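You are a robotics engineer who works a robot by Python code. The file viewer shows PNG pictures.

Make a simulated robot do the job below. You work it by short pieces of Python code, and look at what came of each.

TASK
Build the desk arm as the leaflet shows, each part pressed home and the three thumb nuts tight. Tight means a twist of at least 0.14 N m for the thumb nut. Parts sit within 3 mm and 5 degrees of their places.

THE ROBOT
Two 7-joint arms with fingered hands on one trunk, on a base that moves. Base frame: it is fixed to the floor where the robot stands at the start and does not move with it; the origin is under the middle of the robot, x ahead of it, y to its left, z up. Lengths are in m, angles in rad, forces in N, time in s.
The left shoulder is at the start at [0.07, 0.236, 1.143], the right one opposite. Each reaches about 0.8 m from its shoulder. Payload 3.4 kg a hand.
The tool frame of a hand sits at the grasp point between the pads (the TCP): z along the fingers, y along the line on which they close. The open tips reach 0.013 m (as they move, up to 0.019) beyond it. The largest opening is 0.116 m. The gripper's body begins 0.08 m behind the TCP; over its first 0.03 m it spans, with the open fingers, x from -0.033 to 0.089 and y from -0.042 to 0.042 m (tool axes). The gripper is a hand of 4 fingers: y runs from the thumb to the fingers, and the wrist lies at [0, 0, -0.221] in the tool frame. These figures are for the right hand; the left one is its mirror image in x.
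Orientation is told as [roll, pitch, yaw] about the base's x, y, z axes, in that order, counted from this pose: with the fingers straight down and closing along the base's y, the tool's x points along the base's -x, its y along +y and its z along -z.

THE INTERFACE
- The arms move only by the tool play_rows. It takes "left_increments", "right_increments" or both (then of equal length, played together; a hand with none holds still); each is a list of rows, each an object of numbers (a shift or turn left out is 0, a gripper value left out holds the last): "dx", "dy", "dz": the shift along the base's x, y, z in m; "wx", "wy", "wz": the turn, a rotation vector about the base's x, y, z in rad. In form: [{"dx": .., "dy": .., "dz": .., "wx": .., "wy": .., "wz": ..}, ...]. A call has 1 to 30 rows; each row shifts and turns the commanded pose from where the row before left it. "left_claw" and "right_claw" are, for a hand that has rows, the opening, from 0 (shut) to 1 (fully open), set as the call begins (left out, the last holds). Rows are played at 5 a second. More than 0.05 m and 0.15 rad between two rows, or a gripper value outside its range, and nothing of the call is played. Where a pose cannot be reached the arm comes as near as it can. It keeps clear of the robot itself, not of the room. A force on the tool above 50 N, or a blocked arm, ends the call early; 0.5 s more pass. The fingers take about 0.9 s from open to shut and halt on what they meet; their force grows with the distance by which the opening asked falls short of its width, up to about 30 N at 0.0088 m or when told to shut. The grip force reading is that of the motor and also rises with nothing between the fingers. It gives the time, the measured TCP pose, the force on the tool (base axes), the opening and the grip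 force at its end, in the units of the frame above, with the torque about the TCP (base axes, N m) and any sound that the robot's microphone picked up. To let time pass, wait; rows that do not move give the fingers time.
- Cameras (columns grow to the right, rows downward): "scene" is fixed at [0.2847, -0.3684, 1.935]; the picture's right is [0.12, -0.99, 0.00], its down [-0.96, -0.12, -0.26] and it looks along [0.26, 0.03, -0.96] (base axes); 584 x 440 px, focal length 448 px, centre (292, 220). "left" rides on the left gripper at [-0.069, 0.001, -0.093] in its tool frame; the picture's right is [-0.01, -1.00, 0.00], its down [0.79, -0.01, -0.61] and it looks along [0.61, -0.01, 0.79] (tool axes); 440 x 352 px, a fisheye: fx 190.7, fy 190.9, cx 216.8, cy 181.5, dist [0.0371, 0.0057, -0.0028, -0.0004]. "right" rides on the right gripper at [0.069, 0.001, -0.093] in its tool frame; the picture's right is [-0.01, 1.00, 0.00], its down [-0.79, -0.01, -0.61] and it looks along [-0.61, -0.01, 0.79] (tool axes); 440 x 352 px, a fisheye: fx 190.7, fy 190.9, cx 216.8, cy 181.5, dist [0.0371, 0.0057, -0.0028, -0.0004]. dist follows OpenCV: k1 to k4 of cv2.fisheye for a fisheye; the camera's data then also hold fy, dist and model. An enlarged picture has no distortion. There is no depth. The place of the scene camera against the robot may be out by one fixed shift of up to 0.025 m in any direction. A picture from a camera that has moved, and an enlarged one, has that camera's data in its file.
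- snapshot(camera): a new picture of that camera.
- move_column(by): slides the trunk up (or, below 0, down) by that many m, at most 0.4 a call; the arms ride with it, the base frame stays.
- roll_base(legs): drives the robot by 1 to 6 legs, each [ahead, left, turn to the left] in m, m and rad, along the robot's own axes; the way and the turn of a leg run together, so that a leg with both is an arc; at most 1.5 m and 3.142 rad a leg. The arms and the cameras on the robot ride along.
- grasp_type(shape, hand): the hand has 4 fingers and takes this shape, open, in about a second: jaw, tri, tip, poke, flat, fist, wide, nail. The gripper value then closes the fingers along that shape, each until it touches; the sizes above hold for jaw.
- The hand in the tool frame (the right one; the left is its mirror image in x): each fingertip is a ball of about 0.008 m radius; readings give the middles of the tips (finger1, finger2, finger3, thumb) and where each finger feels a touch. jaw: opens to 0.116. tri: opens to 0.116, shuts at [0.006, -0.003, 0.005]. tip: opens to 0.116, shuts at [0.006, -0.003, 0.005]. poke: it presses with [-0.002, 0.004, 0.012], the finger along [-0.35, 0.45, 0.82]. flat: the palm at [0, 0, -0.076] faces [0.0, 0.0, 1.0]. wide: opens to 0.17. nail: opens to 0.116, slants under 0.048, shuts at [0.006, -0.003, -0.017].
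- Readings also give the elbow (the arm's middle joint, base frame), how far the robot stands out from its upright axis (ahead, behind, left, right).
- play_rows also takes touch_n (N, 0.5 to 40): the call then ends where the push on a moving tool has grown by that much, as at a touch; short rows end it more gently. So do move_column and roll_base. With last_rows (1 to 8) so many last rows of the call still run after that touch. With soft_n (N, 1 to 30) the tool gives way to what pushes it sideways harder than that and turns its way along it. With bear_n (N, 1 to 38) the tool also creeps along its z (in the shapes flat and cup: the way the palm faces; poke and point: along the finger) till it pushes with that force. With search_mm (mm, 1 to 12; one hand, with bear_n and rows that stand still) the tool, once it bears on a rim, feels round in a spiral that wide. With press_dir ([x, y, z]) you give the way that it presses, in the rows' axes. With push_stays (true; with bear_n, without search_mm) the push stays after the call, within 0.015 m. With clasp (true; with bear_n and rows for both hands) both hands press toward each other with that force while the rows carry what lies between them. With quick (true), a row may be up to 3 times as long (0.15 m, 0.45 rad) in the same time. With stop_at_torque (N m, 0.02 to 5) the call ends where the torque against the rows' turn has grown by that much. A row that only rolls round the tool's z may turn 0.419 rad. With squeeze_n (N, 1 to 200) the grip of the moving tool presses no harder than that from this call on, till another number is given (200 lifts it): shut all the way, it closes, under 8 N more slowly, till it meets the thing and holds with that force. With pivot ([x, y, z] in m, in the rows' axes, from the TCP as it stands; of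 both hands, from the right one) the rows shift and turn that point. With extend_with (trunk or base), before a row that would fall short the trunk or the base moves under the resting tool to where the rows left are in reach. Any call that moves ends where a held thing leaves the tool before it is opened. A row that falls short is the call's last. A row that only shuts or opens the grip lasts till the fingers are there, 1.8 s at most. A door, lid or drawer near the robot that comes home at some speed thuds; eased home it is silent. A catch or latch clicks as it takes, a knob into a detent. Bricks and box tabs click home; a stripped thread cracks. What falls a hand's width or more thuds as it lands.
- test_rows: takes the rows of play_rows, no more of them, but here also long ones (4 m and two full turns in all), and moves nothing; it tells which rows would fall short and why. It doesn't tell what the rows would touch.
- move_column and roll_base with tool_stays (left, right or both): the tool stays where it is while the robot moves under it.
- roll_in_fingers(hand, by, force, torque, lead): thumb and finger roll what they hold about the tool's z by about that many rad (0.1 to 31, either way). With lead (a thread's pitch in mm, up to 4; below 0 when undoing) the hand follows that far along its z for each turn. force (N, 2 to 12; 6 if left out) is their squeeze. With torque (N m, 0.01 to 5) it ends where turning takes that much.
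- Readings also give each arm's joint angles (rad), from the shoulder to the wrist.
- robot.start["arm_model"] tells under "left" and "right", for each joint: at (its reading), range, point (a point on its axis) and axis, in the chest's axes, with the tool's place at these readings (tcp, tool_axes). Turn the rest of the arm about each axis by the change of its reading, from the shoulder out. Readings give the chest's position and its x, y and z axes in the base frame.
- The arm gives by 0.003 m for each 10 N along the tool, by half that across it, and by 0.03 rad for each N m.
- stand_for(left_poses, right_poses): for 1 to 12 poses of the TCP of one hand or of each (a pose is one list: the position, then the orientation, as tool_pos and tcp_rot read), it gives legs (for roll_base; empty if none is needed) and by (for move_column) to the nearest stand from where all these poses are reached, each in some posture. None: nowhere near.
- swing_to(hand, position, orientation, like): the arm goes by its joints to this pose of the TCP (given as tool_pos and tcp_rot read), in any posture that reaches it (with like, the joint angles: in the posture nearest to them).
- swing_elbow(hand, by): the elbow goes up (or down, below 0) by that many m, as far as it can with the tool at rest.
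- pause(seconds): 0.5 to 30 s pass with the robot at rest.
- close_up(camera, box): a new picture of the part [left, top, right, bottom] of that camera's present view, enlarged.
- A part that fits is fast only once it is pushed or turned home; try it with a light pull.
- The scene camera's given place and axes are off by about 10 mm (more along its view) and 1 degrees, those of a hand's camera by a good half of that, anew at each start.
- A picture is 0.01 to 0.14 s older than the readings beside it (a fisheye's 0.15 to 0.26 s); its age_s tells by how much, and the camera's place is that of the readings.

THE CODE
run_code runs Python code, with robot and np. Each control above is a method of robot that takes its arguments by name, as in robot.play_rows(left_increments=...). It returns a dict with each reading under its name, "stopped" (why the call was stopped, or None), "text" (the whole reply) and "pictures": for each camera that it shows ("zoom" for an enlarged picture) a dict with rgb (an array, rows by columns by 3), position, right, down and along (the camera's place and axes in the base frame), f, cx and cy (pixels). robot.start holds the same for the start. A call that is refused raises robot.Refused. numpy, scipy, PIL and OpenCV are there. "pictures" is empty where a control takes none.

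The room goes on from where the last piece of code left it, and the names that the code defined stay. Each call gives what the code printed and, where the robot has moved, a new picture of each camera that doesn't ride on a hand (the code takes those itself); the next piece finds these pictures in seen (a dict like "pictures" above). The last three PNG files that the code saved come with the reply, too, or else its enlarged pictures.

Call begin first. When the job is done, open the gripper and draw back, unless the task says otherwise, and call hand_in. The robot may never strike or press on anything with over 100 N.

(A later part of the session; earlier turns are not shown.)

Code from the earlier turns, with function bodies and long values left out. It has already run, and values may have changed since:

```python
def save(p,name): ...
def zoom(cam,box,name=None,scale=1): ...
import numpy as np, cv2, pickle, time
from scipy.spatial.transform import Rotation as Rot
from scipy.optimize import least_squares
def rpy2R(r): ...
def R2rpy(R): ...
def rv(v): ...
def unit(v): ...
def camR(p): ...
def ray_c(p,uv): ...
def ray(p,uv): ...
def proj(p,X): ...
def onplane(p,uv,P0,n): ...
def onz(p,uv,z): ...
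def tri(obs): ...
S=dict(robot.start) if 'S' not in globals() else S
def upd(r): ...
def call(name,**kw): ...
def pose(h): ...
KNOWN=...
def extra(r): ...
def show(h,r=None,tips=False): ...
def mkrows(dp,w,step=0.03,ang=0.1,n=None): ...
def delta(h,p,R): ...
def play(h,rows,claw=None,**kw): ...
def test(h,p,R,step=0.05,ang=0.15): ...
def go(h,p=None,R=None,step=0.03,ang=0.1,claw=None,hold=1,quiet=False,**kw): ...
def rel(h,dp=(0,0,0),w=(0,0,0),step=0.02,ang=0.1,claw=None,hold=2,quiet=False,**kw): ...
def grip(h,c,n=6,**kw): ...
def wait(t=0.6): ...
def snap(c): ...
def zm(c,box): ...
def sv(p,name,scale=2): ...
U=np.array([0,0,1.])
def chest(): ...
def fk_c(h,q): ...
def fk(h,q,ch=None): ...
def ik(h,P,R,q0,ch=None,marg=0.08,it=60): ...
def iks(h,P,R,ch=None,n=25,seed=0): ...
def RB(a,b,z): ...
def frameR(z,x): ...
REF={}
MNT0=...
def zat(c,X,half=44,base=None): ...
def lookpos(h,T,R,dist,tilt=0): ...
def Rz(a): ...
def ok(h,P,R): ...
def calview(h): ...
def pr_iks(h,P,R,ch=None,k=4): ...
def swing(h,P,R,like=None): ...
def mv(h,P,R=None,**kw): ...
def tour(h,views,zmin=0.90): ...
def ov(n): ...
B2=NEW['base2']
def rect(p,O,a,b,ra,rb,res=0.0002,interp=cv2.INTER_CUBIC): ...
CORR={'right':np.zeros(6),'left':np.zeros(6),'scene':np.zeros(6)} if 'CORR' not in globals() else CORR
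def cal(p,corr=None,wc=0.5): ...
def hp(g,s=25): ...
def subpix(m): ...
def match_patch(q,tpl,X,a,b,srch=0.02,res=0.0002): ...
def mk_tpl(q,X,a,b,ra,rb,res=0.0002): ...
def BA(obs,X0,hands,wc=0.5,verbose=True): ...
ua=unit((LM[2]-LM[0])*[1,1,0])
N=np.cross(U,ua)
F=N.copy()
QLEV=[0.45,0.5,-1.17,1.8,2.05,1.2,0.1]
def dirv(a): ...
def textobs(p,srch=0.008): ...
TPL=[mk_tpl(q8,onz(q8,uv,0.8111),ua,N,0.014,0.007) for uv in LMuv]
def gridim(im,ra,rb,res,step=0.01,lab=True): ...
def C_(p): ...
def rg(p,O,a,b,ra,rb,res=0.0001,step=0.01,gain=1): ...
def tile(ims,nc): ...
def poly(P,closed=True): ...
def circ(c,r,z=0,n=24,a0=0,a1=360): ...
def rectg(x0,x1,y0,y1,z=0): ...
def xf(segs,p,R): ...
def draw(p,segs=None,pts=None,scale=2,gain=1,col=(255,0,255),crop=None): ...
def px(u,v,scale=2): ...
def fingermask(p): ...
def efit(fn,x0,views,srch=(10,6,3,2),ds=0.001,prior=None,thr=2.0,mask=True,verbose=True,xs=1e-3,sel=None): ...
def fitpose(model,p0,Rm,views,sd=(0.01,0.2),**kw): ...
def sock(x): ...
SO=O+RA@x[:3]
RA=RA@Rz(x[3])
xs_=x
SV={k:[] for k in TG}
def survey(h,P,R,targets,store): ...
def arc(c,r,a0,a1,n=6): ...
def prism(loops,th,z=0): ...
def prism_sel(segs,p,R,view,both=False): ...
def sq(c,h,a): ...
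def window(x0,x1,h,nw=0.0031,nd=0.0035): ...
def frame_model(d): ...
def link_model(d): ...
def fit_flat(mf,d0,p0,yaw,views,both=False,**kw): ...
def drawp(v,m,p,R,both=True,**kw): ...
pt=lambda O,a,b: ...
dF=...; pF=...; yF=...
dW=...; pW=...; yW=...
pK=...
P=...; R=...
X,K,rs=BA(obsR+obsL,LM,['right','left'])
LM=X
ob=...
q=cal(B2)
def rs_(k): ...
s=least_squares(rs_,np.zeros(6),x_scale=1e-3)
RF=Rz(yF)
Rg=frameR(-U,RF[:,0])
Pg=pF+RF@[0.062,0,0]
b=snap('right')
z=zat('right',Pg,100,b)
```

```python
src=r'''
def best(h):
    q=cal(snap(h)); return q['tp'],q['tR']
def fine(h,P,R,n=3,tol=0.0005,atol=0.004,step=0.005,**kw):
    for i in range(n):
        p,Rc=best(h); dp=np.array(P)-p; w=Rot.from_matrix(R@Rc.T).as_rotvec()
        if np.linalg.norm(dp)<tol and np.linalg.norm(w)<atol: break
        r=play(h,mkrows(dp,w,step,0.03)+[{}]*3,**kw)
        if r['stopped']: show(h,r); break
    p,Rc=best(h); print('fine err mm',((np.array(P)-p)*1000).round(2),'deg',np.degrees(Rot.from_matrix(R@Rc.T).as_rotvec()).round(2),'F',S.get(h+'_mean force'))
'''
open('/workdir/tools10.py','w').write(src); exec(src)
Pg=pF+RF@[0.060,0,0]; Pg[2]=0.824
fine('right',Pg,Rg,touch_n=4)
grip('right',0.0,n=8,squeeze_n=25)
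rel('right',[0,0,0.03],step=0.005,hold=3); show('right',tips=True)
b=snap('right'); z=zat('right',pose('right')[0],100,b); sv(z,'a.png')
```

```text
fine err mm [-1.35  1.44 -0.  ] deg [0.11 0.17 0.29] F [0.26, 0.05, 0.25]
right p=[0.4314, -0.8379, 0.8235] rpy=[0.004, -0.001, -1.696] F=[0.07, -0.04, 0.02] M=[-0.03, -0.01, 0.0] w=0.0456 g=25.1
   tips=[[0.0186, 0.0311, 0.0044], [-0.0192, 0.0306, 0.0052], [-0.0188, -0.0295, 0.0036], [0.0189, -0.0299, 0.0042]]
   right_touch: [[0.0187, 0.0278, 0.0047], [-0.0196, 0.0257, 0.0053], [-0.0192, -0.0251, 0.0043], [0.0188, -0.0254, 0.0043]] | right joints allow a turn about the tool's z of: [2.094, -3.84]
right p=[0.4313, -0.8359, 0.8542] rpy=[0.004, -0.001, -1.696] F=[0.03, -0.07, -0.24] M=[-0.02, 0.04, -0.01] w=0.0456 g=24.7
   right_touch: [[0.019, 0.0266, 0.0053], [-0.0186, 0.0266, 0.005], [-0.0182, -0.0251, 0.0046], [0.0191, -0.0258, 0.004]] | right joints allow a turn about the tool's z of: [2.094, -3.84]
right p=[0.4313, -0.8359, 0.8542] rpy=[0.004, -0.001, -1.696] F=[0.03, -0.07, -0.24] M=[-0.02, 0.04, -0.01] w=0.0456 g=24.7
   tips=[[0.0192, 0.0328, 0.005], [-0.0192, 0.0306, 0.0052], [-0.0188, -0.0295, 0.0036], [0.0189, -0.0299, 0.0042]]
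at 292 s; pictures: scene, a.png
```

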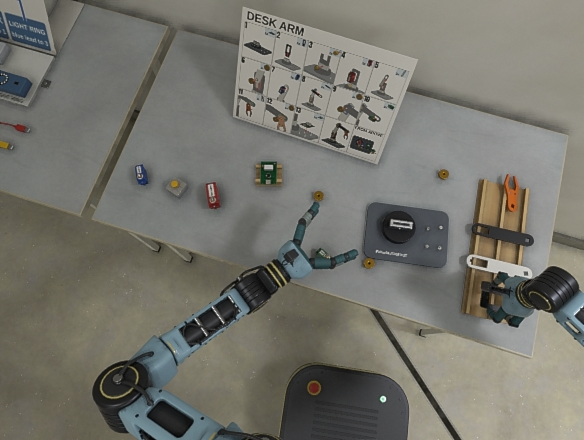

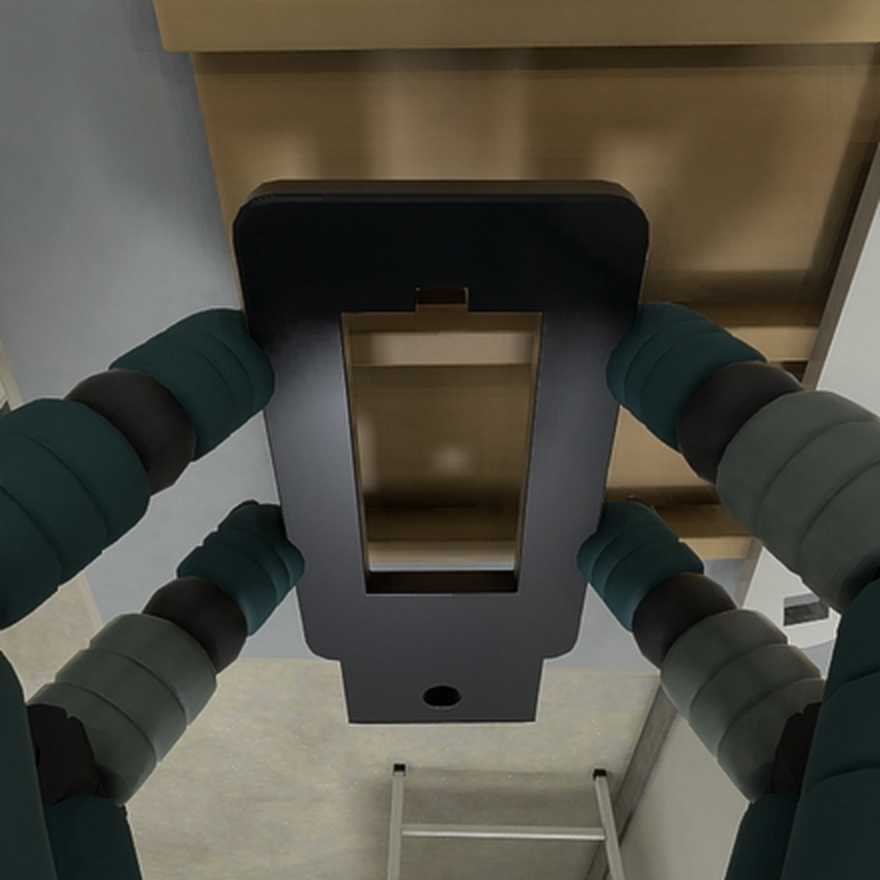

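```python
src=r'''
def inhand(h,model,pt,Rt,half=100,both=False,X=None,name='a.png',gain=1.3,srch=(10,6,4,3,2),extra_views=(),**kw):
    """refine a prism's pose (pt,Rt in the tool frame) from that hand's camera"""
    b=snap(h); q=cal(b); tp,tR=q['tp'],q['tR']; p0=tp+tR@pt; R_=tR@Rt
    z=zat(h,tp if X is None else tp+tR@np.array(X),half,b); V=[z]+list(extra_views)
    p1,R1=fitpose(model,p0,R_,V,sel=[prism_sel(model,p0,R_,v,both) for v in V],srch=srch,**kw)
    if name: sv(tile([drawp(v,model,p1,R1,gain=gain) for v in V],2),name,1)
    a,B=tR.T@(p1-tp),tR.T@R1
    print('in hand',(a*1000).round(2),np.degrees(Rot.from_matrix(B@Rt.T).as_rotvec()).round(2))
    return a,B
'''
open('/workdir/tools11.py','w').write(src); exec(src)
MF=frame_model(dF); FLIP=np.diag([1.,-1,-1])
hF,HF=inhand('right',MF,np.array([-0.060,0,0.002]),FLIP,name='b.png')
mv('right',[0.45,-0.80,0.97])
swing('right',[0.53,-0.66,1.0],frameR(F,U),like=QLEV); wait(0.5)
hF,HF=inhand('right',MF,hF,HF)
```

```text
efit n=368/992 med|r|=0.38px inl=0.77
in hand [-59.49  -0.12   3.  ] [0.6  1.77 0.64]
right p=[0.4494, -0.8018, 0.971] rpy=[0.005, -0.002, -1.696] F=[-0.2, -0.7, -0.6] M=[0.01, 0.0, 0.02] w=0.0457 g=25.0
   right_touch: [[0.0197, 0.0276, 0.0052], [-0.0195, 0.0256, 0.0048], [-0.0188, -0.0254, 0.0041], [0.0193, -0.0249, 0.0043]] | right joints allow a turn about the tool's z of: [2.094, -4.014]
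   err [ 0.6  1.8 -1. ] [0. 0. 0.]
Traceback (most recent call last):
  File "code40", line 17, in <module>
    swing('right',[0.53,-0.66,1.0],frameR(F,U),like=QLEV); wait(0.5)
    ~~~~~^^^^^^^^^^^^^^^^^^^^^^^^^^^^^^^^^^^^^^^^^^^^^^^^
Refused: it found no way there; nothing moved
at 294 s; pictures: scene, b.png
```

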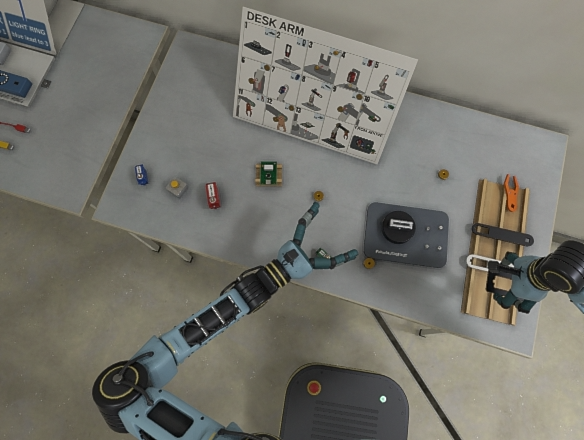

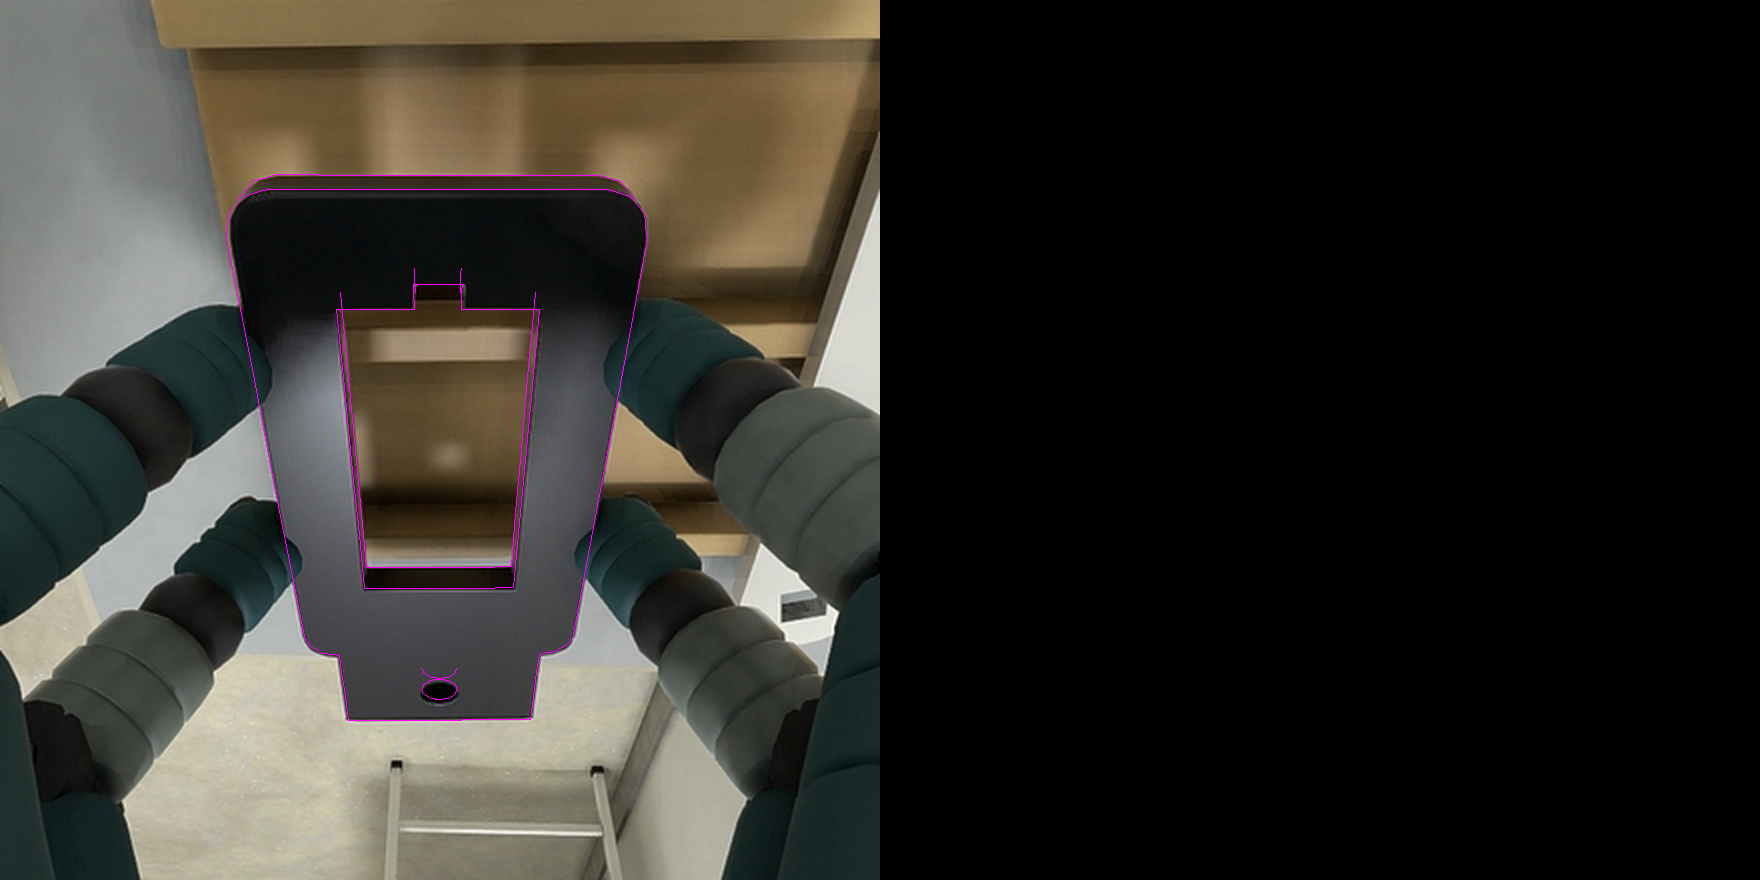

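```python
src=r'''
def jpath(h,P,R,like,n=8):
    q0=np.array(S[h+'_joint angles']); q1,e=ik(h,np.array(P),R,like); print('q1',q1.round(2),e)
    for t in np.linspace(0,1,n+1):
        p,Rr,pts,_=fk(h,q0+(q1-q0)*t); print('  %.2f'%t,p.round(3),'z',Rr[:,2].round(2),'wrist',pts[5].round(2),'elbow',pts[3].round(2))
    return q0,q1
def jmove(h,P,R,like,parts=2):
    q0=np.array(S[h+'_joint angles']); q1,e=ik(h,np.array(P),R,like); assert e<2e-3
    for t in np.linspace(0,1,parts+1)[1:]:
        q=q0+(q1-q0)*t; p,Rr,_,_=fk(h,q)
        r=call('swing_to',hand=h,position=[float(a) for a in p],orientation=[float(a) for a in R2rpy(Rr)],like=[float(a) for a in q])
        if r['stopped']: break
    show(h,r); print('   q',S[h+'_joint angles'],'elbow',S[h+'_elbow']); return r
_tile=tile
def tile(ims,nc): return _tile(ims,min(nc,len(ims)))
'''
open('/workdir/tools12.py','w').write(src); exec(src)
mv('left',[0.50,-0.30,0.99],frameR(dirv(-30),-U))
jpath('right',[0.53,-0.70,1.0],frameR(F,U),QLEV)
```

```text
left p=[0.5002, -0.299, 0.9885] rpy=[0.365, -1.561, -0.912] F=[-0.6, -0.7, 0.4] M=[0.01, 0.01, -0.01] w=0.1158 g=0.1
   right_touch: [[0.0186, 0.0266, 0.0048], [-0.0184, 0.026, 0.0046], [-0.0183, -0.0256, 0.0037], [0.0183, -0.0251, 0.0036]] | left joints allow a turn about the tool's z of: [4.363, -1.571]
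   err [-0.2 -1.   1.5] [-0.4438 -0.3436  0.0097]
q1 [ 0.43  0.7  -1.1   2.12  2.3   1.16 -0.09] 9.803925671924827e-07
  0.00 [ 0.447 -0.799  0.971] z [ 0.01 -0.   -1.  ] wrist [ 0.45 -0.8   1.19] elbow [ 0.23 -1.01  1.14]
  0.12 [ 0.448 -0.702  0.954] z [ 0.05  0.37 -0.93] wrist [ 0.44 -0.78  1.16] elbow [ 0.23 -1.01  1.12]
  0.25 [ 0.445 -0.618  0.968] z [ 0.09  0.68 -0.73] wrist [ 0.43 -0.77  1.13] elbow [ 0.23 -1.    1.1 ]
  0.38 [ 0.449 -0.559  1.005] z [ 0.17  0.88 -0.43] wrist [ 0.41 -0.75  1.1 ] elbow [ 0.22 -1.    1.08]
  0.50 [ 0.465 -0.534  1.046] z [ 0.32  0.94 -0.13] wrist [ 0.39 -0.74  1.07] elbow [ 0.22 -0.99  1.06]
  0.62 [ 0.492 -0.543  1.076] z [0.53 0.84 0.11] wrist [ 0.37 -0.73  1.05] elbow [ 0.21 -0.98  1.05]
  0.75 [ 0.522 -0.58   1.08 ] z [0.76 0.62 0.22] wrist [ 0.35 -0.72  1.03] elbow [ 0.19 -0.98  1.03]
  0.88 [ 0.539 -0.637  1.053] z [0.93 0.31 0.17] wrist [ 0.33 -0.71  1.01] elbow [ 0.18 -0.97  1.01]
  1.00 [ 0.53 -0.7   1.  ] z [ 1.   -0.02 -0.  ] wrist [ 0.31 -0.69  1.  ] elbow [ 0.16 -0.96  1.  ]
at 296 s; pictures: scene
```

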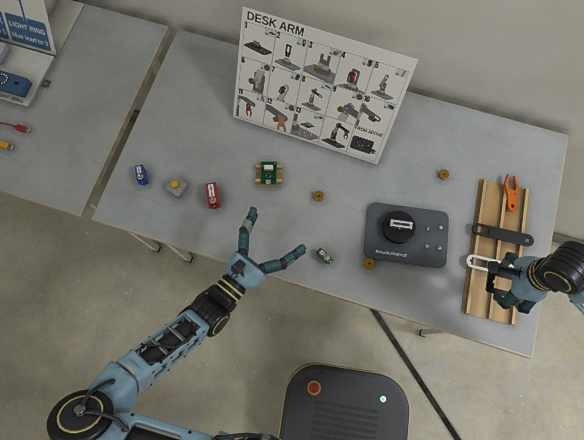

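```python
jmove('right',[0.53,-0.70,1.0],frameR(F,U),QLEV); wait(0.5)
hF,HF=inhand('right',MF,hF,HF,name=None)
ua,N=RA[:,0],RA[:,1]
RUP=np.array([U,-ua,-N]).T   # part x up, part z toward the robot
print(np.linalg.det(RUP))
HOLE=SO-0.0115*U
pFrame=HOLE-N*dF[8]/2
def toolfor(pP,RP,h_,H_):
    R=RP@H_.T; return pP-R@h_,R
P,R=toolfor(pFrame+0.045*U,RUP,hF,HF); print(P)
mv('right',P+[0,0,0.03],R); mv('right',P,R,step=0.01); wait(0.5)
b=snap('right'); z=zat('right',SO+0.02*U,50,b)
q=cal(b); MS=np.concatenate([rectg(-xs_[4],xs_[4],-xs_[5],xs_[5]),rectg(-xs_[6],xs_[6],-xs_[7],xs_[7])])
sv(draw(z,np.concatenate([xf(MS,SO,RA),xf(MF,q['tp']+q['tR']@hF,q['tR']@HF)])),'a.png',1)
```

```text
Traceback (most recent call last):
  File "code42", line 2, in <module>
    jmove('right',[0.53,-0.70,1.0],frameR(F,U),QLEV); wait(0.5)
    ~~~~~^^^^^^^^^^^^^^^^^^^^^^^^^^^^^^^^^^^^^^^^^^^
Refused: it found no way there; nothing moved
at 298 s; pictures: scene
```

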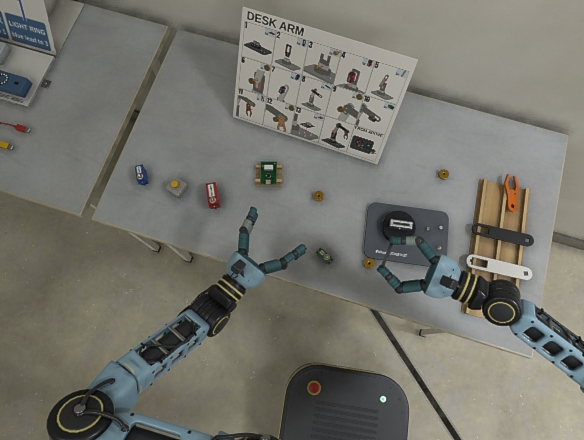

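```python
show('right'); print(S['right_joint angles'],S['right_elbow'])
print(test('right',[0.53,-0.66,1.0],frameR(F,U))['text'])
jpath('right',[0.53,-0.66,1.0],frameR(F,U),QLEV,4)
```

```text
right p=[0.4651, -0.5348, 1.0447] rpy=[1.184, 1.226, -0.694] F=[0.1, -0.1, -0.8] M=[-0.01, 0.01, 0.01] w=0.0456 g=25.3
[0.803, 0.796, -1.114, 2.014, 1.813, -0.304, 0.483] [0.2161, -0.9924, 1.0604]
every row is in reach
right fingertips at the last pose, as now bent (base frame): [[0.534, -0.69, 1.021], [0.534, -0.69, 0.983], [0.535, -0.629, 0.982], [0.535, -0.629, 1.02]]
q1 [ 0.45  0.54 -1.14  2.05  2.27  1.2  -0.15] 6.544550951084656e-07
  0.00 [ 0.462 -0.533  1.046] z [ 0.32  0.94 -0.13] wrist [ 0.39 -0.74  1.07] elbow [ 0.22 -0.99  1.06]
  0.25 [ 0.49  -0.531  1.08 ] z [0.52 0.84 0.13] wrist [ 0.37 -0.72  1.05] elbow [ 0.21 -0.97  1.04]
  0.50 [ 0.52  -0.56   1.086] z [0.75 0.61 0.25] wrist [ 0.35 -0.7   1.03] elbow [ 0.2  -0.96  1.02]
  0.75 [ 0.538 -0.608  1.057] z [0.93 0.31 0.2 ] wrist [ 0.33 -0.68  1.01] elbow [ 0.19 -0.95  1.  ]
  1.00 [ 0.53 -0.66  1.  ] z [ 1.   -0.02 -0.  ] wrist [ 0.31 -0.65  1.  ] elbow [ 0.18 -0.93  0.98]
at 298 s; pictures: scene
```

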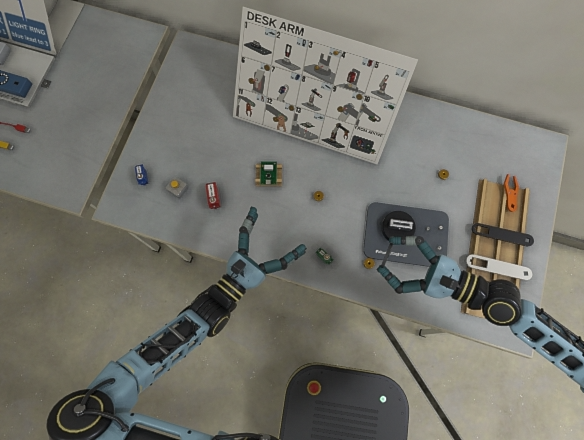

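```python
src=r'''
def pathrows(h,W,step=0.03,ang=0.1):
    p,R=pose(h); rows=[]
    for P,Rr in W:
        P=p if P is None else np.array(P,float); Rr=R if Rr is None else Rr
        rows+=mkrows(P-p,Rot.from_matrix(Rr@R.T).as_rotvec(),step,ang); p,R=P,Rr
    return rows
def testrows(h,rows):
    k=int(np.ceil(len(rows)/30)); out=[]
    for i in range(0,len(rows),k):
        d=np.zeros(3); R=np.eye(3)
        for r in rows[i:i+k]:
            d+=[r.get(a,0) for a in('dx','dy','dz')]; R=rv([r.get(a,0) for a in('wx','wy','wz')])@R
        out+=mkrows(d,Rot.from_matrix(R).as_rotvec(),n=1)
    return robot.test_rows(**{h+'_increments':out})['text']
def path(h,W,step=0.03,ang=0.1,**kw):
    rows=pathrows(h,W,step,ang); t=testrows(h,rows)
    if not t.startswith('every row'): raise RuntimeError(t)
    r=play(h,rows+[{}],**kw); show(h,r); print('   q',S[h+'_joint angles'],'elbow',S[h+'_elbow']); return r
def jrows(h,P,R,like,n=8,**kw):
    q0=np.array(S[h+'_joint angles']); q1,e=ik(h,np.array(P),R,like); assert e<2e-3
    return path(h,[fk(h,q0+(q1-q0)*t)[:2] for t in np.linspace(0,1,n+1)[1:-1]]+[(P,R)],**kw)
def toolfor(pP,RP,h_,H_):
    R=RP@H_.T; return pP-R@h_,R
def extra(r):
    return [l for l in r['text'].split('\n') if not any(k in l.split(':')[0] for k in KNOWN+('joints allow','_touch'))]
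'''
open('/workdir/tools13.py','w').write(src); exec(src)
jrows('right',[0.53,-0.66,1.0],frameR(F,U),QLEV,4); wait(0.5)
hF,HF=inhand('right',MF,hF,HF,name=None)
ua,N=RA[:,0],RA[:,1]
RUP=np.array([U,-ua,-N]).T
print(np.linalg.det(RUP))
HOLE=SO-0.0115*U
pFrame=HOLE-N*dF[8]/2
P,R=toolfor(pFrame+0.045*U,RUP,hF,HF); print(P)
mv('right',P+[0,0,0.03],R); mv('right',P,R,step=0.01); wait(0.5)
b=snap('right'); z=zat('right',SO+0.02*U,50,b)
q=cal(b); MS=np.concatenate([rectg(-xs_[4],xs_[4],-xs_[5],xs_[5]),rectg(-xs_[6],xs_[6],-xs_[7],xs_[7])])
sv(draw(z,np.concatenate([xf(MS,SO,RA),xf(MF,q['tp']+q['tR']@hF,q['tR']@HF)])),'a.png',1)
```

```text
right p=[0.5286, -0.6585, 0.9999] rpy=[0.22, 1.568, -2.946] F=[-0.3, -0.2, 0.0] M=[-0.01, -0.01, 0.0] w=0.0456 g=25.3
   q [0.637, 0.597, -1.323, 2.066, 2.346, 1.333, -0.061] elbow [0.2061, -0.9449, 1.0037]
efit n=389/992 med|r|=0.28px inl=0.87
in hand [-59.36  -0.5    3.81] [-0.17  0.01  0.03]
0.9999999999999999
[ 0.5887 -0.5955  0.9467]
right p=[0.5881, -0.5948, 0.9789] rpy=[0.506, 1.539, -2.667] F=[0.6, 0.2, -1.2] M=[0.01, 0.02, -0.01] w=0.0456 g=25.0
   err [ 0.5772 -0.6797 -2.1561] [0.2193 0.1842 0.0376]
right p=[0.5884, -0.5952, 0.9457] rpy=[0.298, 1.535, -2.875] F=[-0.6, 0.7, 0.5] M=[0.01, -0.01, -0.05] w=0.0456 g=24.8
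   err [ 0.2772 -0.2797  1.0439] [-0.0727 -0.1739  0.0441]
at 306 s; pictures: scene, a.png
```

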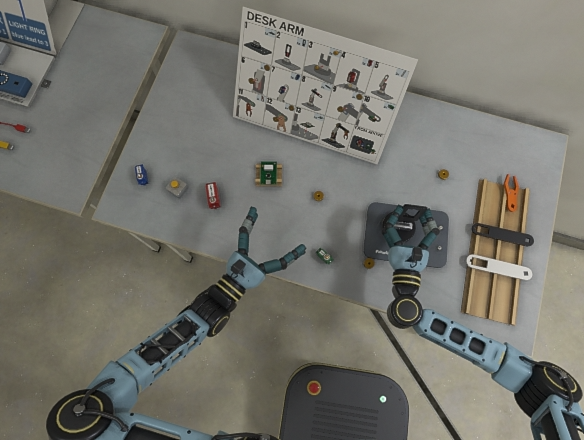

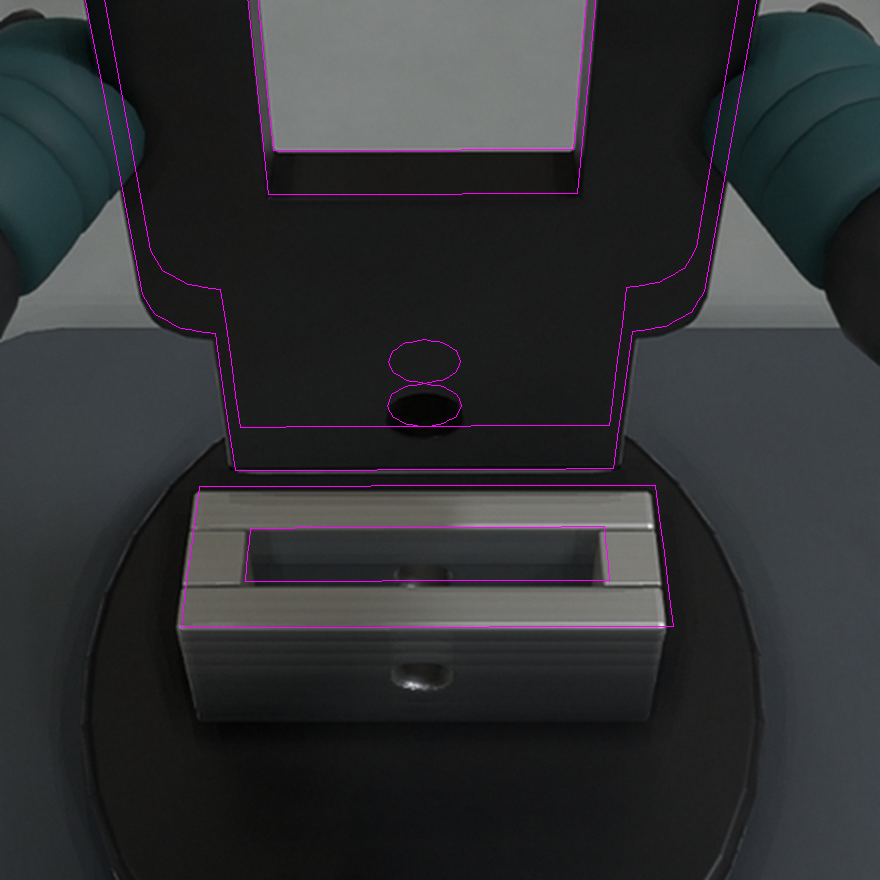

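```python
def campose(h,C,z,x):
    R=frameR(z,x); return np.array(C)-R@MNT0[h][0],R
P,R=campose('left',[0.585,-0.36,0.99],[0.35,-0.9,-0.15],-U); print(P,test('left',P,R)['text'])
q,e=ik('left',P,R,S['left_joint angles']); print(q,e,fk('left',q)[2][[3,5]])
```

```text
[ 0.6135 -0.4361  0.9075] every row is in reach
left fingertips at the last pose, as now bent (base frame): [[0.678, -0.42, 0.927], [0.676, -0.415, 0.89], [0.553, -0.463, 0.89], [0.555, -0.468, 0.927]]
[ 1.0148  0.7686 -1.493   1.0404  0.0005  0.8698  2.6587] 9.084681884882721e-05 [[ 0.2717 -0.169   1.0829]
 [ 0.5342 -0.2321  0.9414]]
at 306 s; pictures: scene
```

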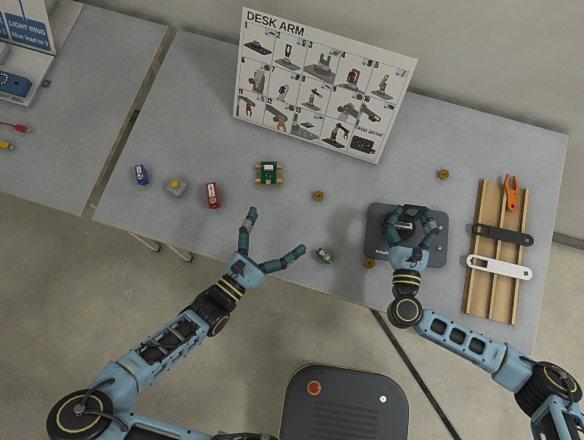

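```python
OBS1=campose('left',[0.585,-0.36,1.0],[0.35,-0.9,-0.15],-U)
mv('left',*OBS1); wait(0.6); print(S['left_joint angles'])
zl=zat('left',SO+0.055*U,55); 
hF,HF=inhand('right',MF,hF,HF,extra_views=[zl],name=None)
q=cal(snap('right'))
sv(draw(zl,np.concatenate([xf(MS,SO,RA),xf(MF,q['tp']+q['tR']@hF,q['tR']@HF)]),gain=1.5),'a.png',1)
zl2=zat('left',SO+0.015*U,37); sv(draw(zl2,None,gain=1.5),'b.png',1)
```

```text
left p=[0.6119, -0.4383, 0.9178] rpy=[0.009, -1.418, -1.21] F=[0.0, 0.2, 0.7] M=[-0.01, 0.03, 0.01] w=0.1158 g=0.1
   err [ 1.6374  2.1592 -0.2572] [0.0417 0.1004 0.0688]
[1.019, 0.803, -1.473, 1.096, -0.023, 0.85, 2.686]
efit n=583/1984 med|r|=0.43px inl=0.80
in hand [-59.85  -0.48   3.27] [ 1.47 -1.31  0.12]
at 308 s; pictures: scene, a.png, b.png
```

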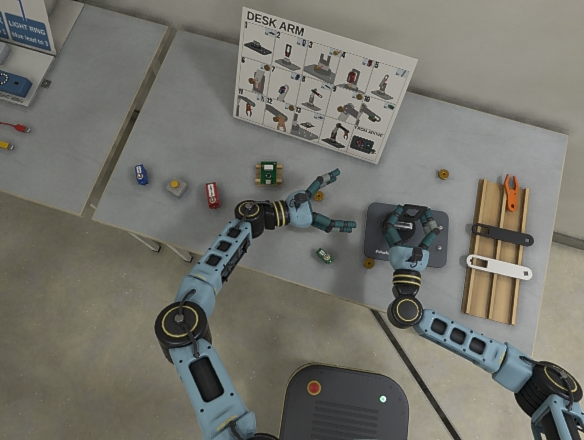

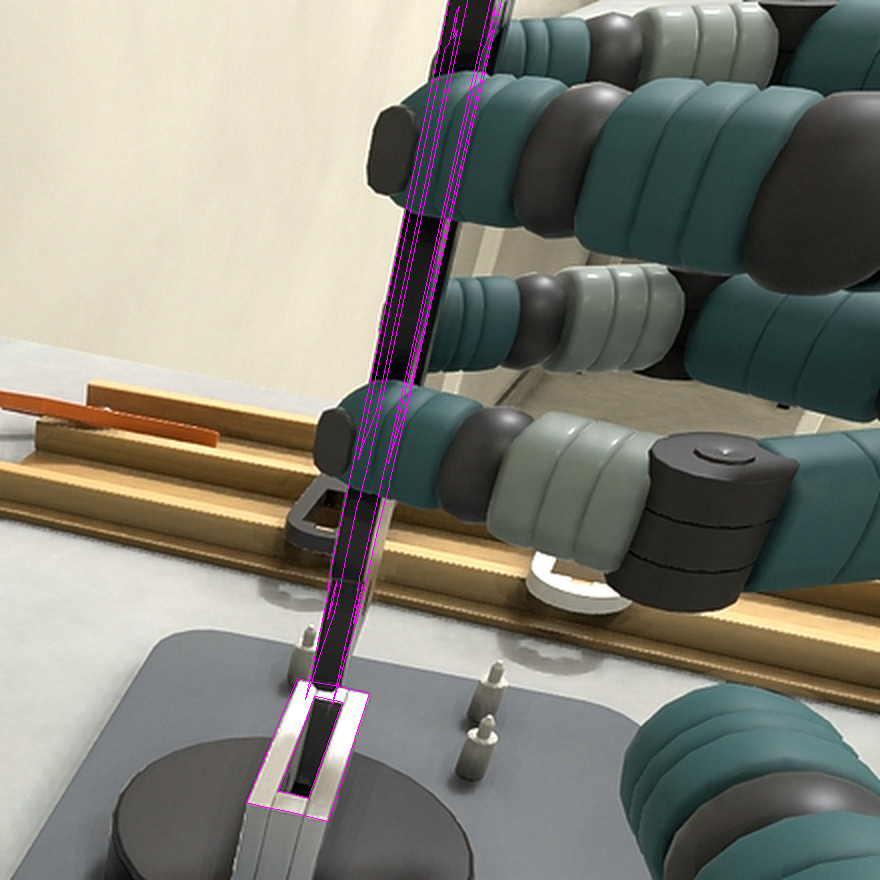

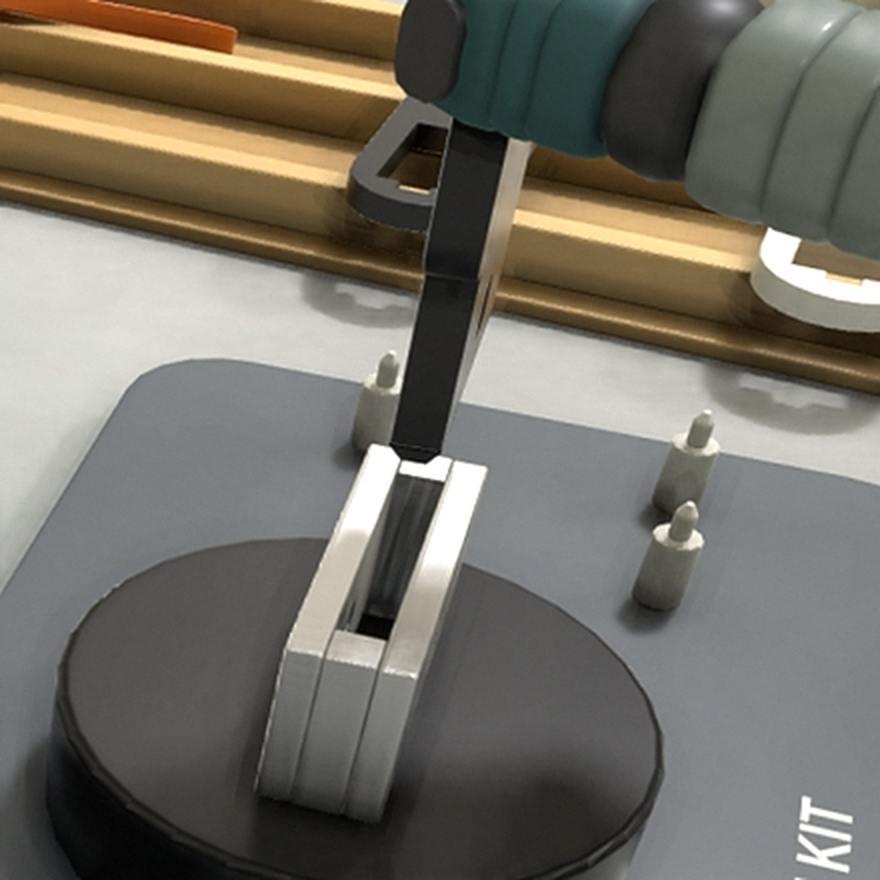

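```python
P,R=toolfor(pFrame+0.027*U,RUP,hF,HF)
mv('right',P,R,step=0.005,hold=3)
fine('right',P,R,n=2,tol=0.0007)
zl=zat('left',SO+0.005*U,37); zr=zat('right',SO+0.005*U,37)
def relview(z,model,p,R): 
    return draw(z,np.concatenate([xf(MS,SO,RA),xf(model,p,R)]),gain=1.5,scale=1.8)
tp,tR=best('right')
sv(tile([relview(zl,MF,tp+tR@hF,tR@HF),relview(zr,MF,tp+tR@hF,tR@HF)],2),'a.png',1)
```

```text
right p=[0.5883, -0.5964, 0.929] rpy=[1.104, 1.555, -2.092] F=[-0.38, 0.24, -0.42] M=[-0.03, 0.02, 0.0] w=0.0456 g=25.0
   err [-0.438   1.1941  0.1663] [-0.0104  0.0525 -0.1056]
fine err mm [0.64 0.56 0.35] deg [-0.02  0.12 -0.09] F [-0.43, -0.19, -0.01]
at 312 s; pictures: scene, a.png
```

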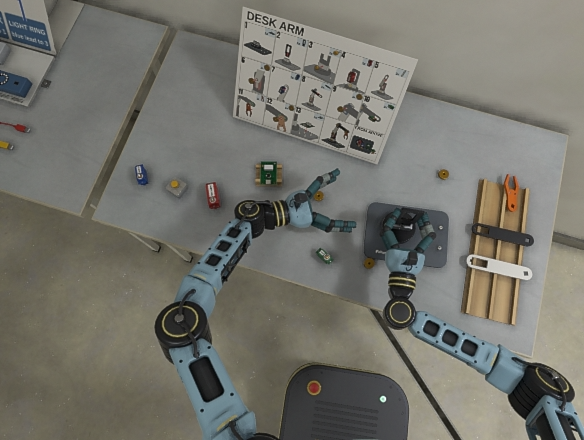

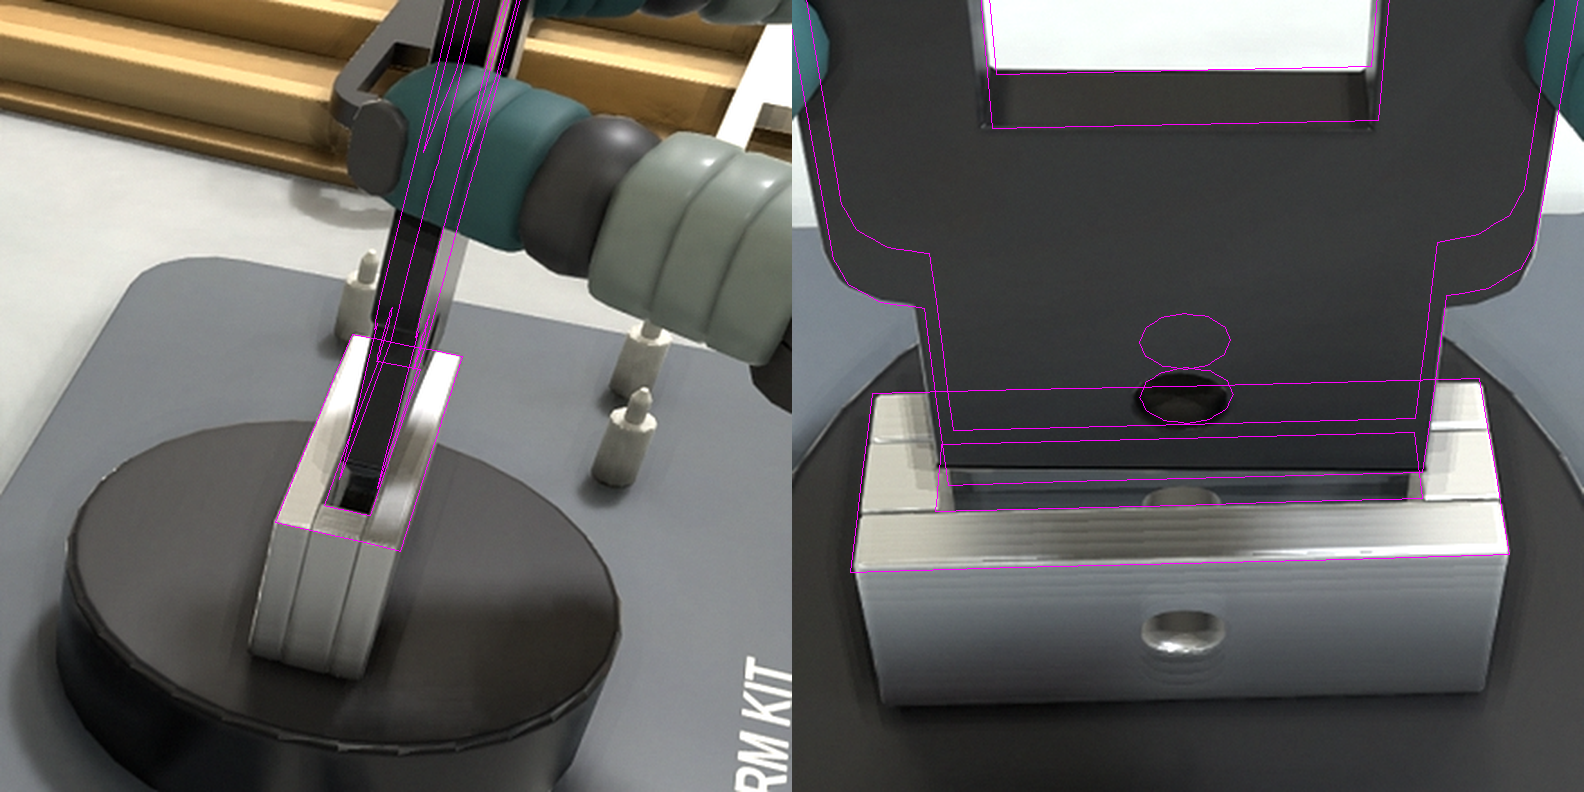

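```python
HF=rv(np.radians([0.4,0.5,0.7]))@FLIP
P,R=toolfor(pFrame+0.027*U,RUP,hF,HF)
fine('right',P,R,n=2,tol=0.0006)
for i in range(4):
    r=rel('right',[0,0,-0.006],step=0.002,touch_n=5,hold=3)
    print('   depth left mm',(best('right')[0][2]-(P[2]-0.027))*1000)
    if r['stopped']: break
zl=zat('left',SO+0.005*U,37); zr=zat('right',SO+0.005*U,37)
sv(tile([draw(zl,gain=1.5,scale=1.5),draw(zr,gain=1.5,scale=1.5)],2),'a.png',1)
```

```text
fine err mm [-0.57  1.21  0.48] deg [-0.04 -0.13 -0.23] F [-0.24, -0.05, -0.07]
right p=[0.5885, -0.5953, 0.9231] rpy=[0.75, 1.556, -2.419] F=[0.24, -0.05, -0.16] M=[-0.01, -0.02, -0.01] w=0.0456 g=24.3
   depth left mm 20.609812770341573
right p=[0.5885, -0.5969, 0.9178] rpy=[0.624, 1.555, -2.543] F=[0.59, 1.53, 0.74] M=[0.12, -0.04, 0.01] w=0.0455 g=24.9
   depth left mm 15.241219686457086
right p=[0.5883, -0.5967, 0.9104] rpy=[0.745, 1.556, -2.425] F=[0.32, 0.58, 0.19] M=[0.01, -0.07, 0.01] w=0.0455 g=24.8
   depth left mm 8.241799339653411
right p=[0.5879, -0.5966, 0.9052] rpy=[0.709, 1.555, -2.461] F=[0.46, 0.96, 0.14] M=[0.04, 0.0, 0.02] w=0.0455 g=24.8
   depth left mm 2.9401481108802807
at 319 s; pictures: scene, a.png
```

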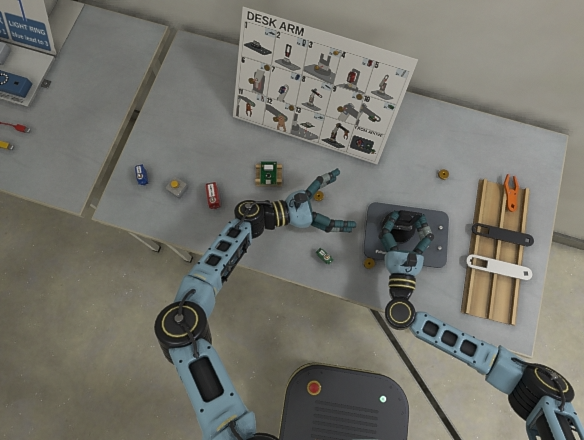

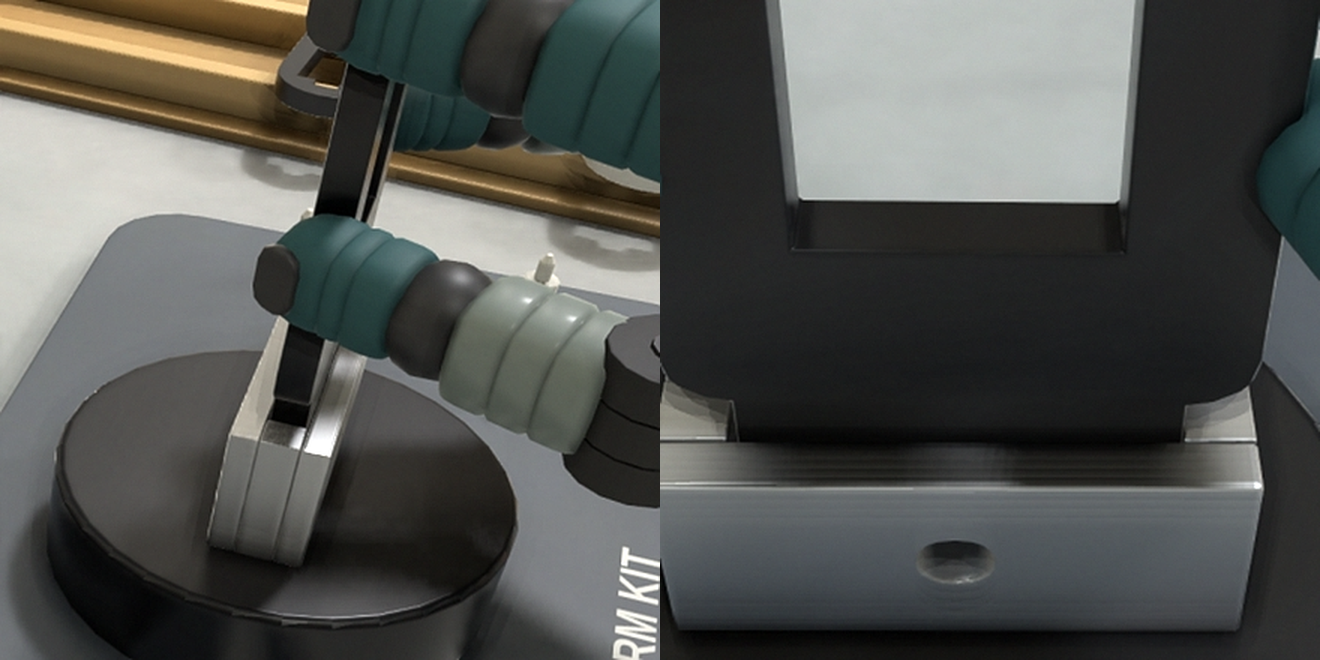

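```python
for i in range(9):
    r=rel('right',[0,0,-0.001],touch_n=15,hold=3)
    print('   depth left mm',(best('right')[0][2]-(P[2]-0.027))*1000)
    if r['stopped'] or S['right_mean force'][2]>15: break
zl=zat('left',SO+0.005*U,37); zr=zat('right',SO+0.005*U,37)
sv(tile([draw(zl,gain=1.5,scale=1.5),draw(zr,gain=1.5,scale=1.5)],2),'a.png',1)
```

```text
right p=[0.5881, -0.5963, 0.9036] rpy=[0.686, 1.555, -2.484] F=[-0.09, 0.99, -0.13] M=[0.02, 0.01, 0.03] w=0.0455 g=24.8
   depth left mm 1.8084456500723212
right p=[0.5889, -0.5955, 0.9025] rpy=[0.745, 1.556, -2.423] F=[0.04, 0.2, -0.11] M=[0.01, 0.0, 0.0] w=0.0457 g=25.2
   depth left mm 0.6178798065171742
right p=[0.5889, -0.5954, 0.9025] rpy=[0.745, 1.556, -2.423] F=[0.47, 0.26, -0.04] M=[-0.02, 0.0, 0.01] w=0.0457 g=25.1
   depth left mm 0.6685746036176887
right p=[0.5884, -0.5957, 0.9013] rpy=[0.755, 1.555, -2.416] F=[0.16, -0.24, 0.11] M=[0.01, -0.02, -0.02] w=0.0457 g=24.9
   depth left mm -0.7001288593136978
right p=[0.5885, -0.5957, 0.9012] rpy=[0.756, 1.555, -2.414] F=[0.04, 0.08, 1.95] M=[0.02, -0.04, 0.0] w=0.0457 g=24.8
   depth left mm -0.8434605428832009
right p=[0.5881, -0.5957, 0.901] rpy=[0.902, 1.557, -2.268] F=[0.84, 0.33, 4.64] M=[-0.02, -0.02, -0.02] w=0.0457 g=24.9
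   depth left mm -1.069059563197805
right p=[0.5881, -0.5957, 0.9008] rpy=[0.98, 1.557, -2.188] F=[0.37, 0.12, 7.12] M=[-0.01, -0.03, -0.01] w=0.0457 g=25.1
   depth left mm -1.2707466644932275
right p=[0.5874, -0.5966, 0.9002] rpy=[1.088, 1.559, -2.082] F=[0.08, 0.13, 9.66] M=[0.01, -0.1, 0.02] w=0.0457 g=25.1
   depth left mm -1.6595683535173267
right p=[0.5872, -0.5966, 0.9] rpy=[1.267, 1.56, -1.901] F=[0.81, -0.26, 11.48] M=[-0.05, -0.03, 0.0] w=0.0457 g=25.1
   depth left mm -1.650278674032557
at 328 s; pictures: scene, a.png
```

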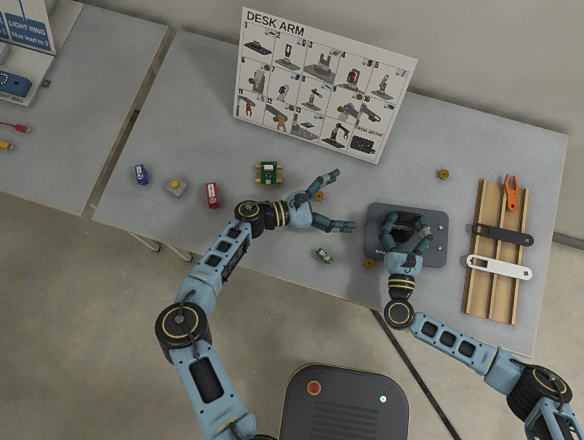

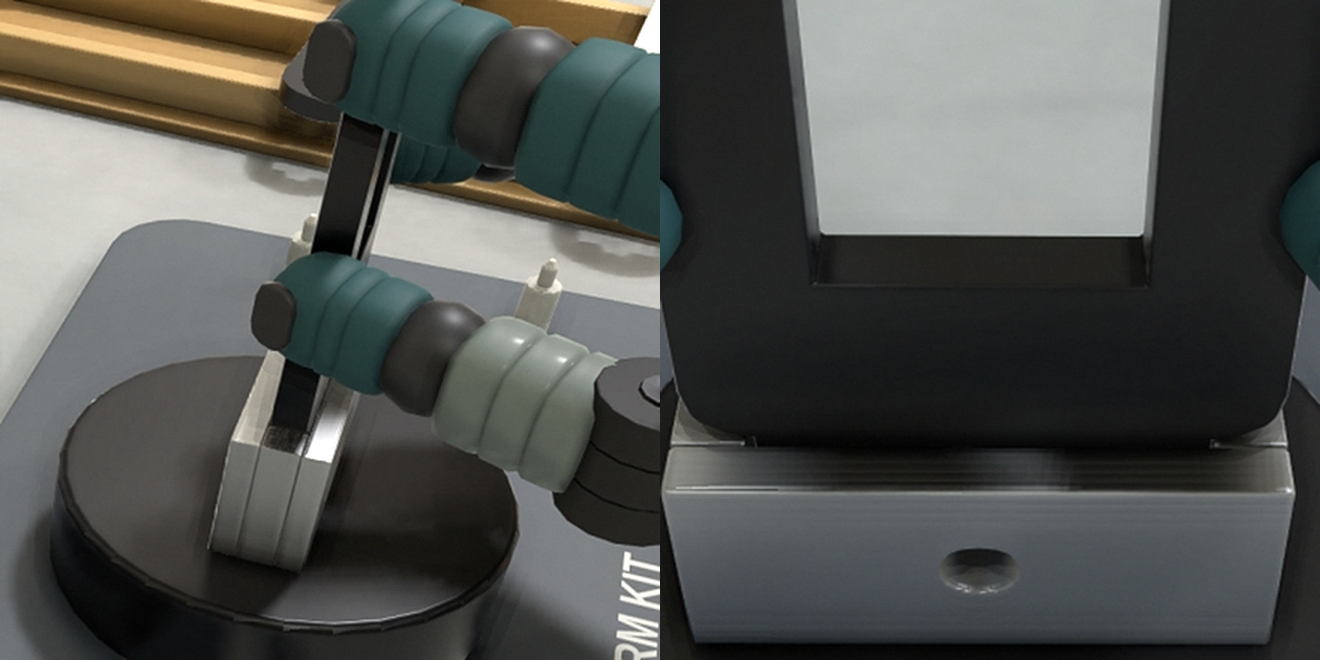

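```python
for i in range(4):
    r=rel('right',[0,0,-0.001],touch_n=15,hold=3)
    if r['stopped'] or S['right_mean force'][2]>19: break
for i in range(14):
    r=rel('right',[0,0,0.001],hold=3)
    if S['right_mean force'][2]<-3.5 or pose('right')[0][2]>0.903: break
```

```text
right p=[0.5872, -0.5966, 0.9] rpy=[1.247, 1.56, -1.922] F=[0.66, -0.21, 12.67] M=[-0.01, -0.08, 0.0] w=0.0456 g=25.1
right p=[0.5873, -0.5965, 0.8998] rpy=[1.372, 1.562, -1.798] F=[0.2, -0.38, 14.76] M=[0.01, -0.07, 0.0] w=0.0456 g=25.6
right p=[0.5873, -0.5965, 0.8997] rpy=[1.498, 1.561, -1.672] F=[0.22, -0.59, 17.59] M=[-0.02, -0.07, 0.0] w=0.0456 g=24.9
right p=[0.5893, -0.5962, 0.8994] rpy=[1.586, 1.556, -1.584] F=[-0.39, -0.82, 20.0] M=[-0.1, -0.08, -0.03] w=0.046 g=25.1
right p=[0.5893, -0.5962, 0.8995] rpy=[1.497, 1.558, -1.677] F=[0.37, -0.97, 18.81] M=[-0.1, -0.07, -0.04] w=0.046 g=25.5
right p=[0.5893, -0.5962, 0.8996] rpy=[1.396, 1.557, -1.775] F=[-0.16, -0.94, 16.13] M=[-0.11, -0.09, -0.02] w=0.046 g=25.1
right p=[0.5894, -0.5964, 0.8998] rpy=[1.272, 1.557, -1.895] F=[-0.17, 0.48, 13.42] M=[-0.06, -0.03, -0.02] w=0.0459 g=25.1
right p=[0.5894, -0.5964, 0.8998] rpy=[1.284, 1.556, -1.886] F=[-0.26, 0.93, 13.09] M=[-0.07, -0.02, -0.05] w=0.0459 g=25.0
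right p=[0.5887, -0.5958, 0.8997] rpy=[1.066, 1.556, -2.101] F=[0.01, 1.02, 8.77] M=[-0.03, -0.03, 0.02] w=0.0459 g=25.1
right p=[0.5887, -0.5957, 0.8997] rpy=[1.067, 1.554, -2.101] F=[0.08, 0.03, 7.73] M=[-0.07, -0.03, -0.01] w=0.0459 g=24.9
right p=[0.5888, -0.5957, 0.8998] rpy=[0.992, 1.556, -2.175] F=[0.01, 0.04, 5.66] M=[-0.05, -0.04, -0.04] w=0.0459 g=24.5
right p=[0.5889, -0.5958, 0.9002] rpy=[0.791, 1.553, -2.377] F=[-0.11, 0.1, 1.34] M=[0.02, -0.06, -0.01] w=0.0459 g=25.1
right p=[0.5888, -0.5966, 0.9008] rpy=[0.717, 1.556, -2.453] F=[0.26, 0.43, -0.3] M=[0.05, 0.06, -0.01] w=0.0459 g=25.1
right p=[0.5889, -0.596, 0.902] rpy=[0.699, 1.555, -2.471] F=[-0.37, 0.87, -0.47] M=[0.04, -0.02, 0.02] w=0.0459 g=25.3
right p=[0.5889, -0.5964, 0.9035] rpy=[0.692, 1.555, -2.476] F=[0.03, 0.63, -0.63] M=[0.07, -0.02, 0.02] w=0.0459 g=24.7
at 342 s; pictures: scene
```

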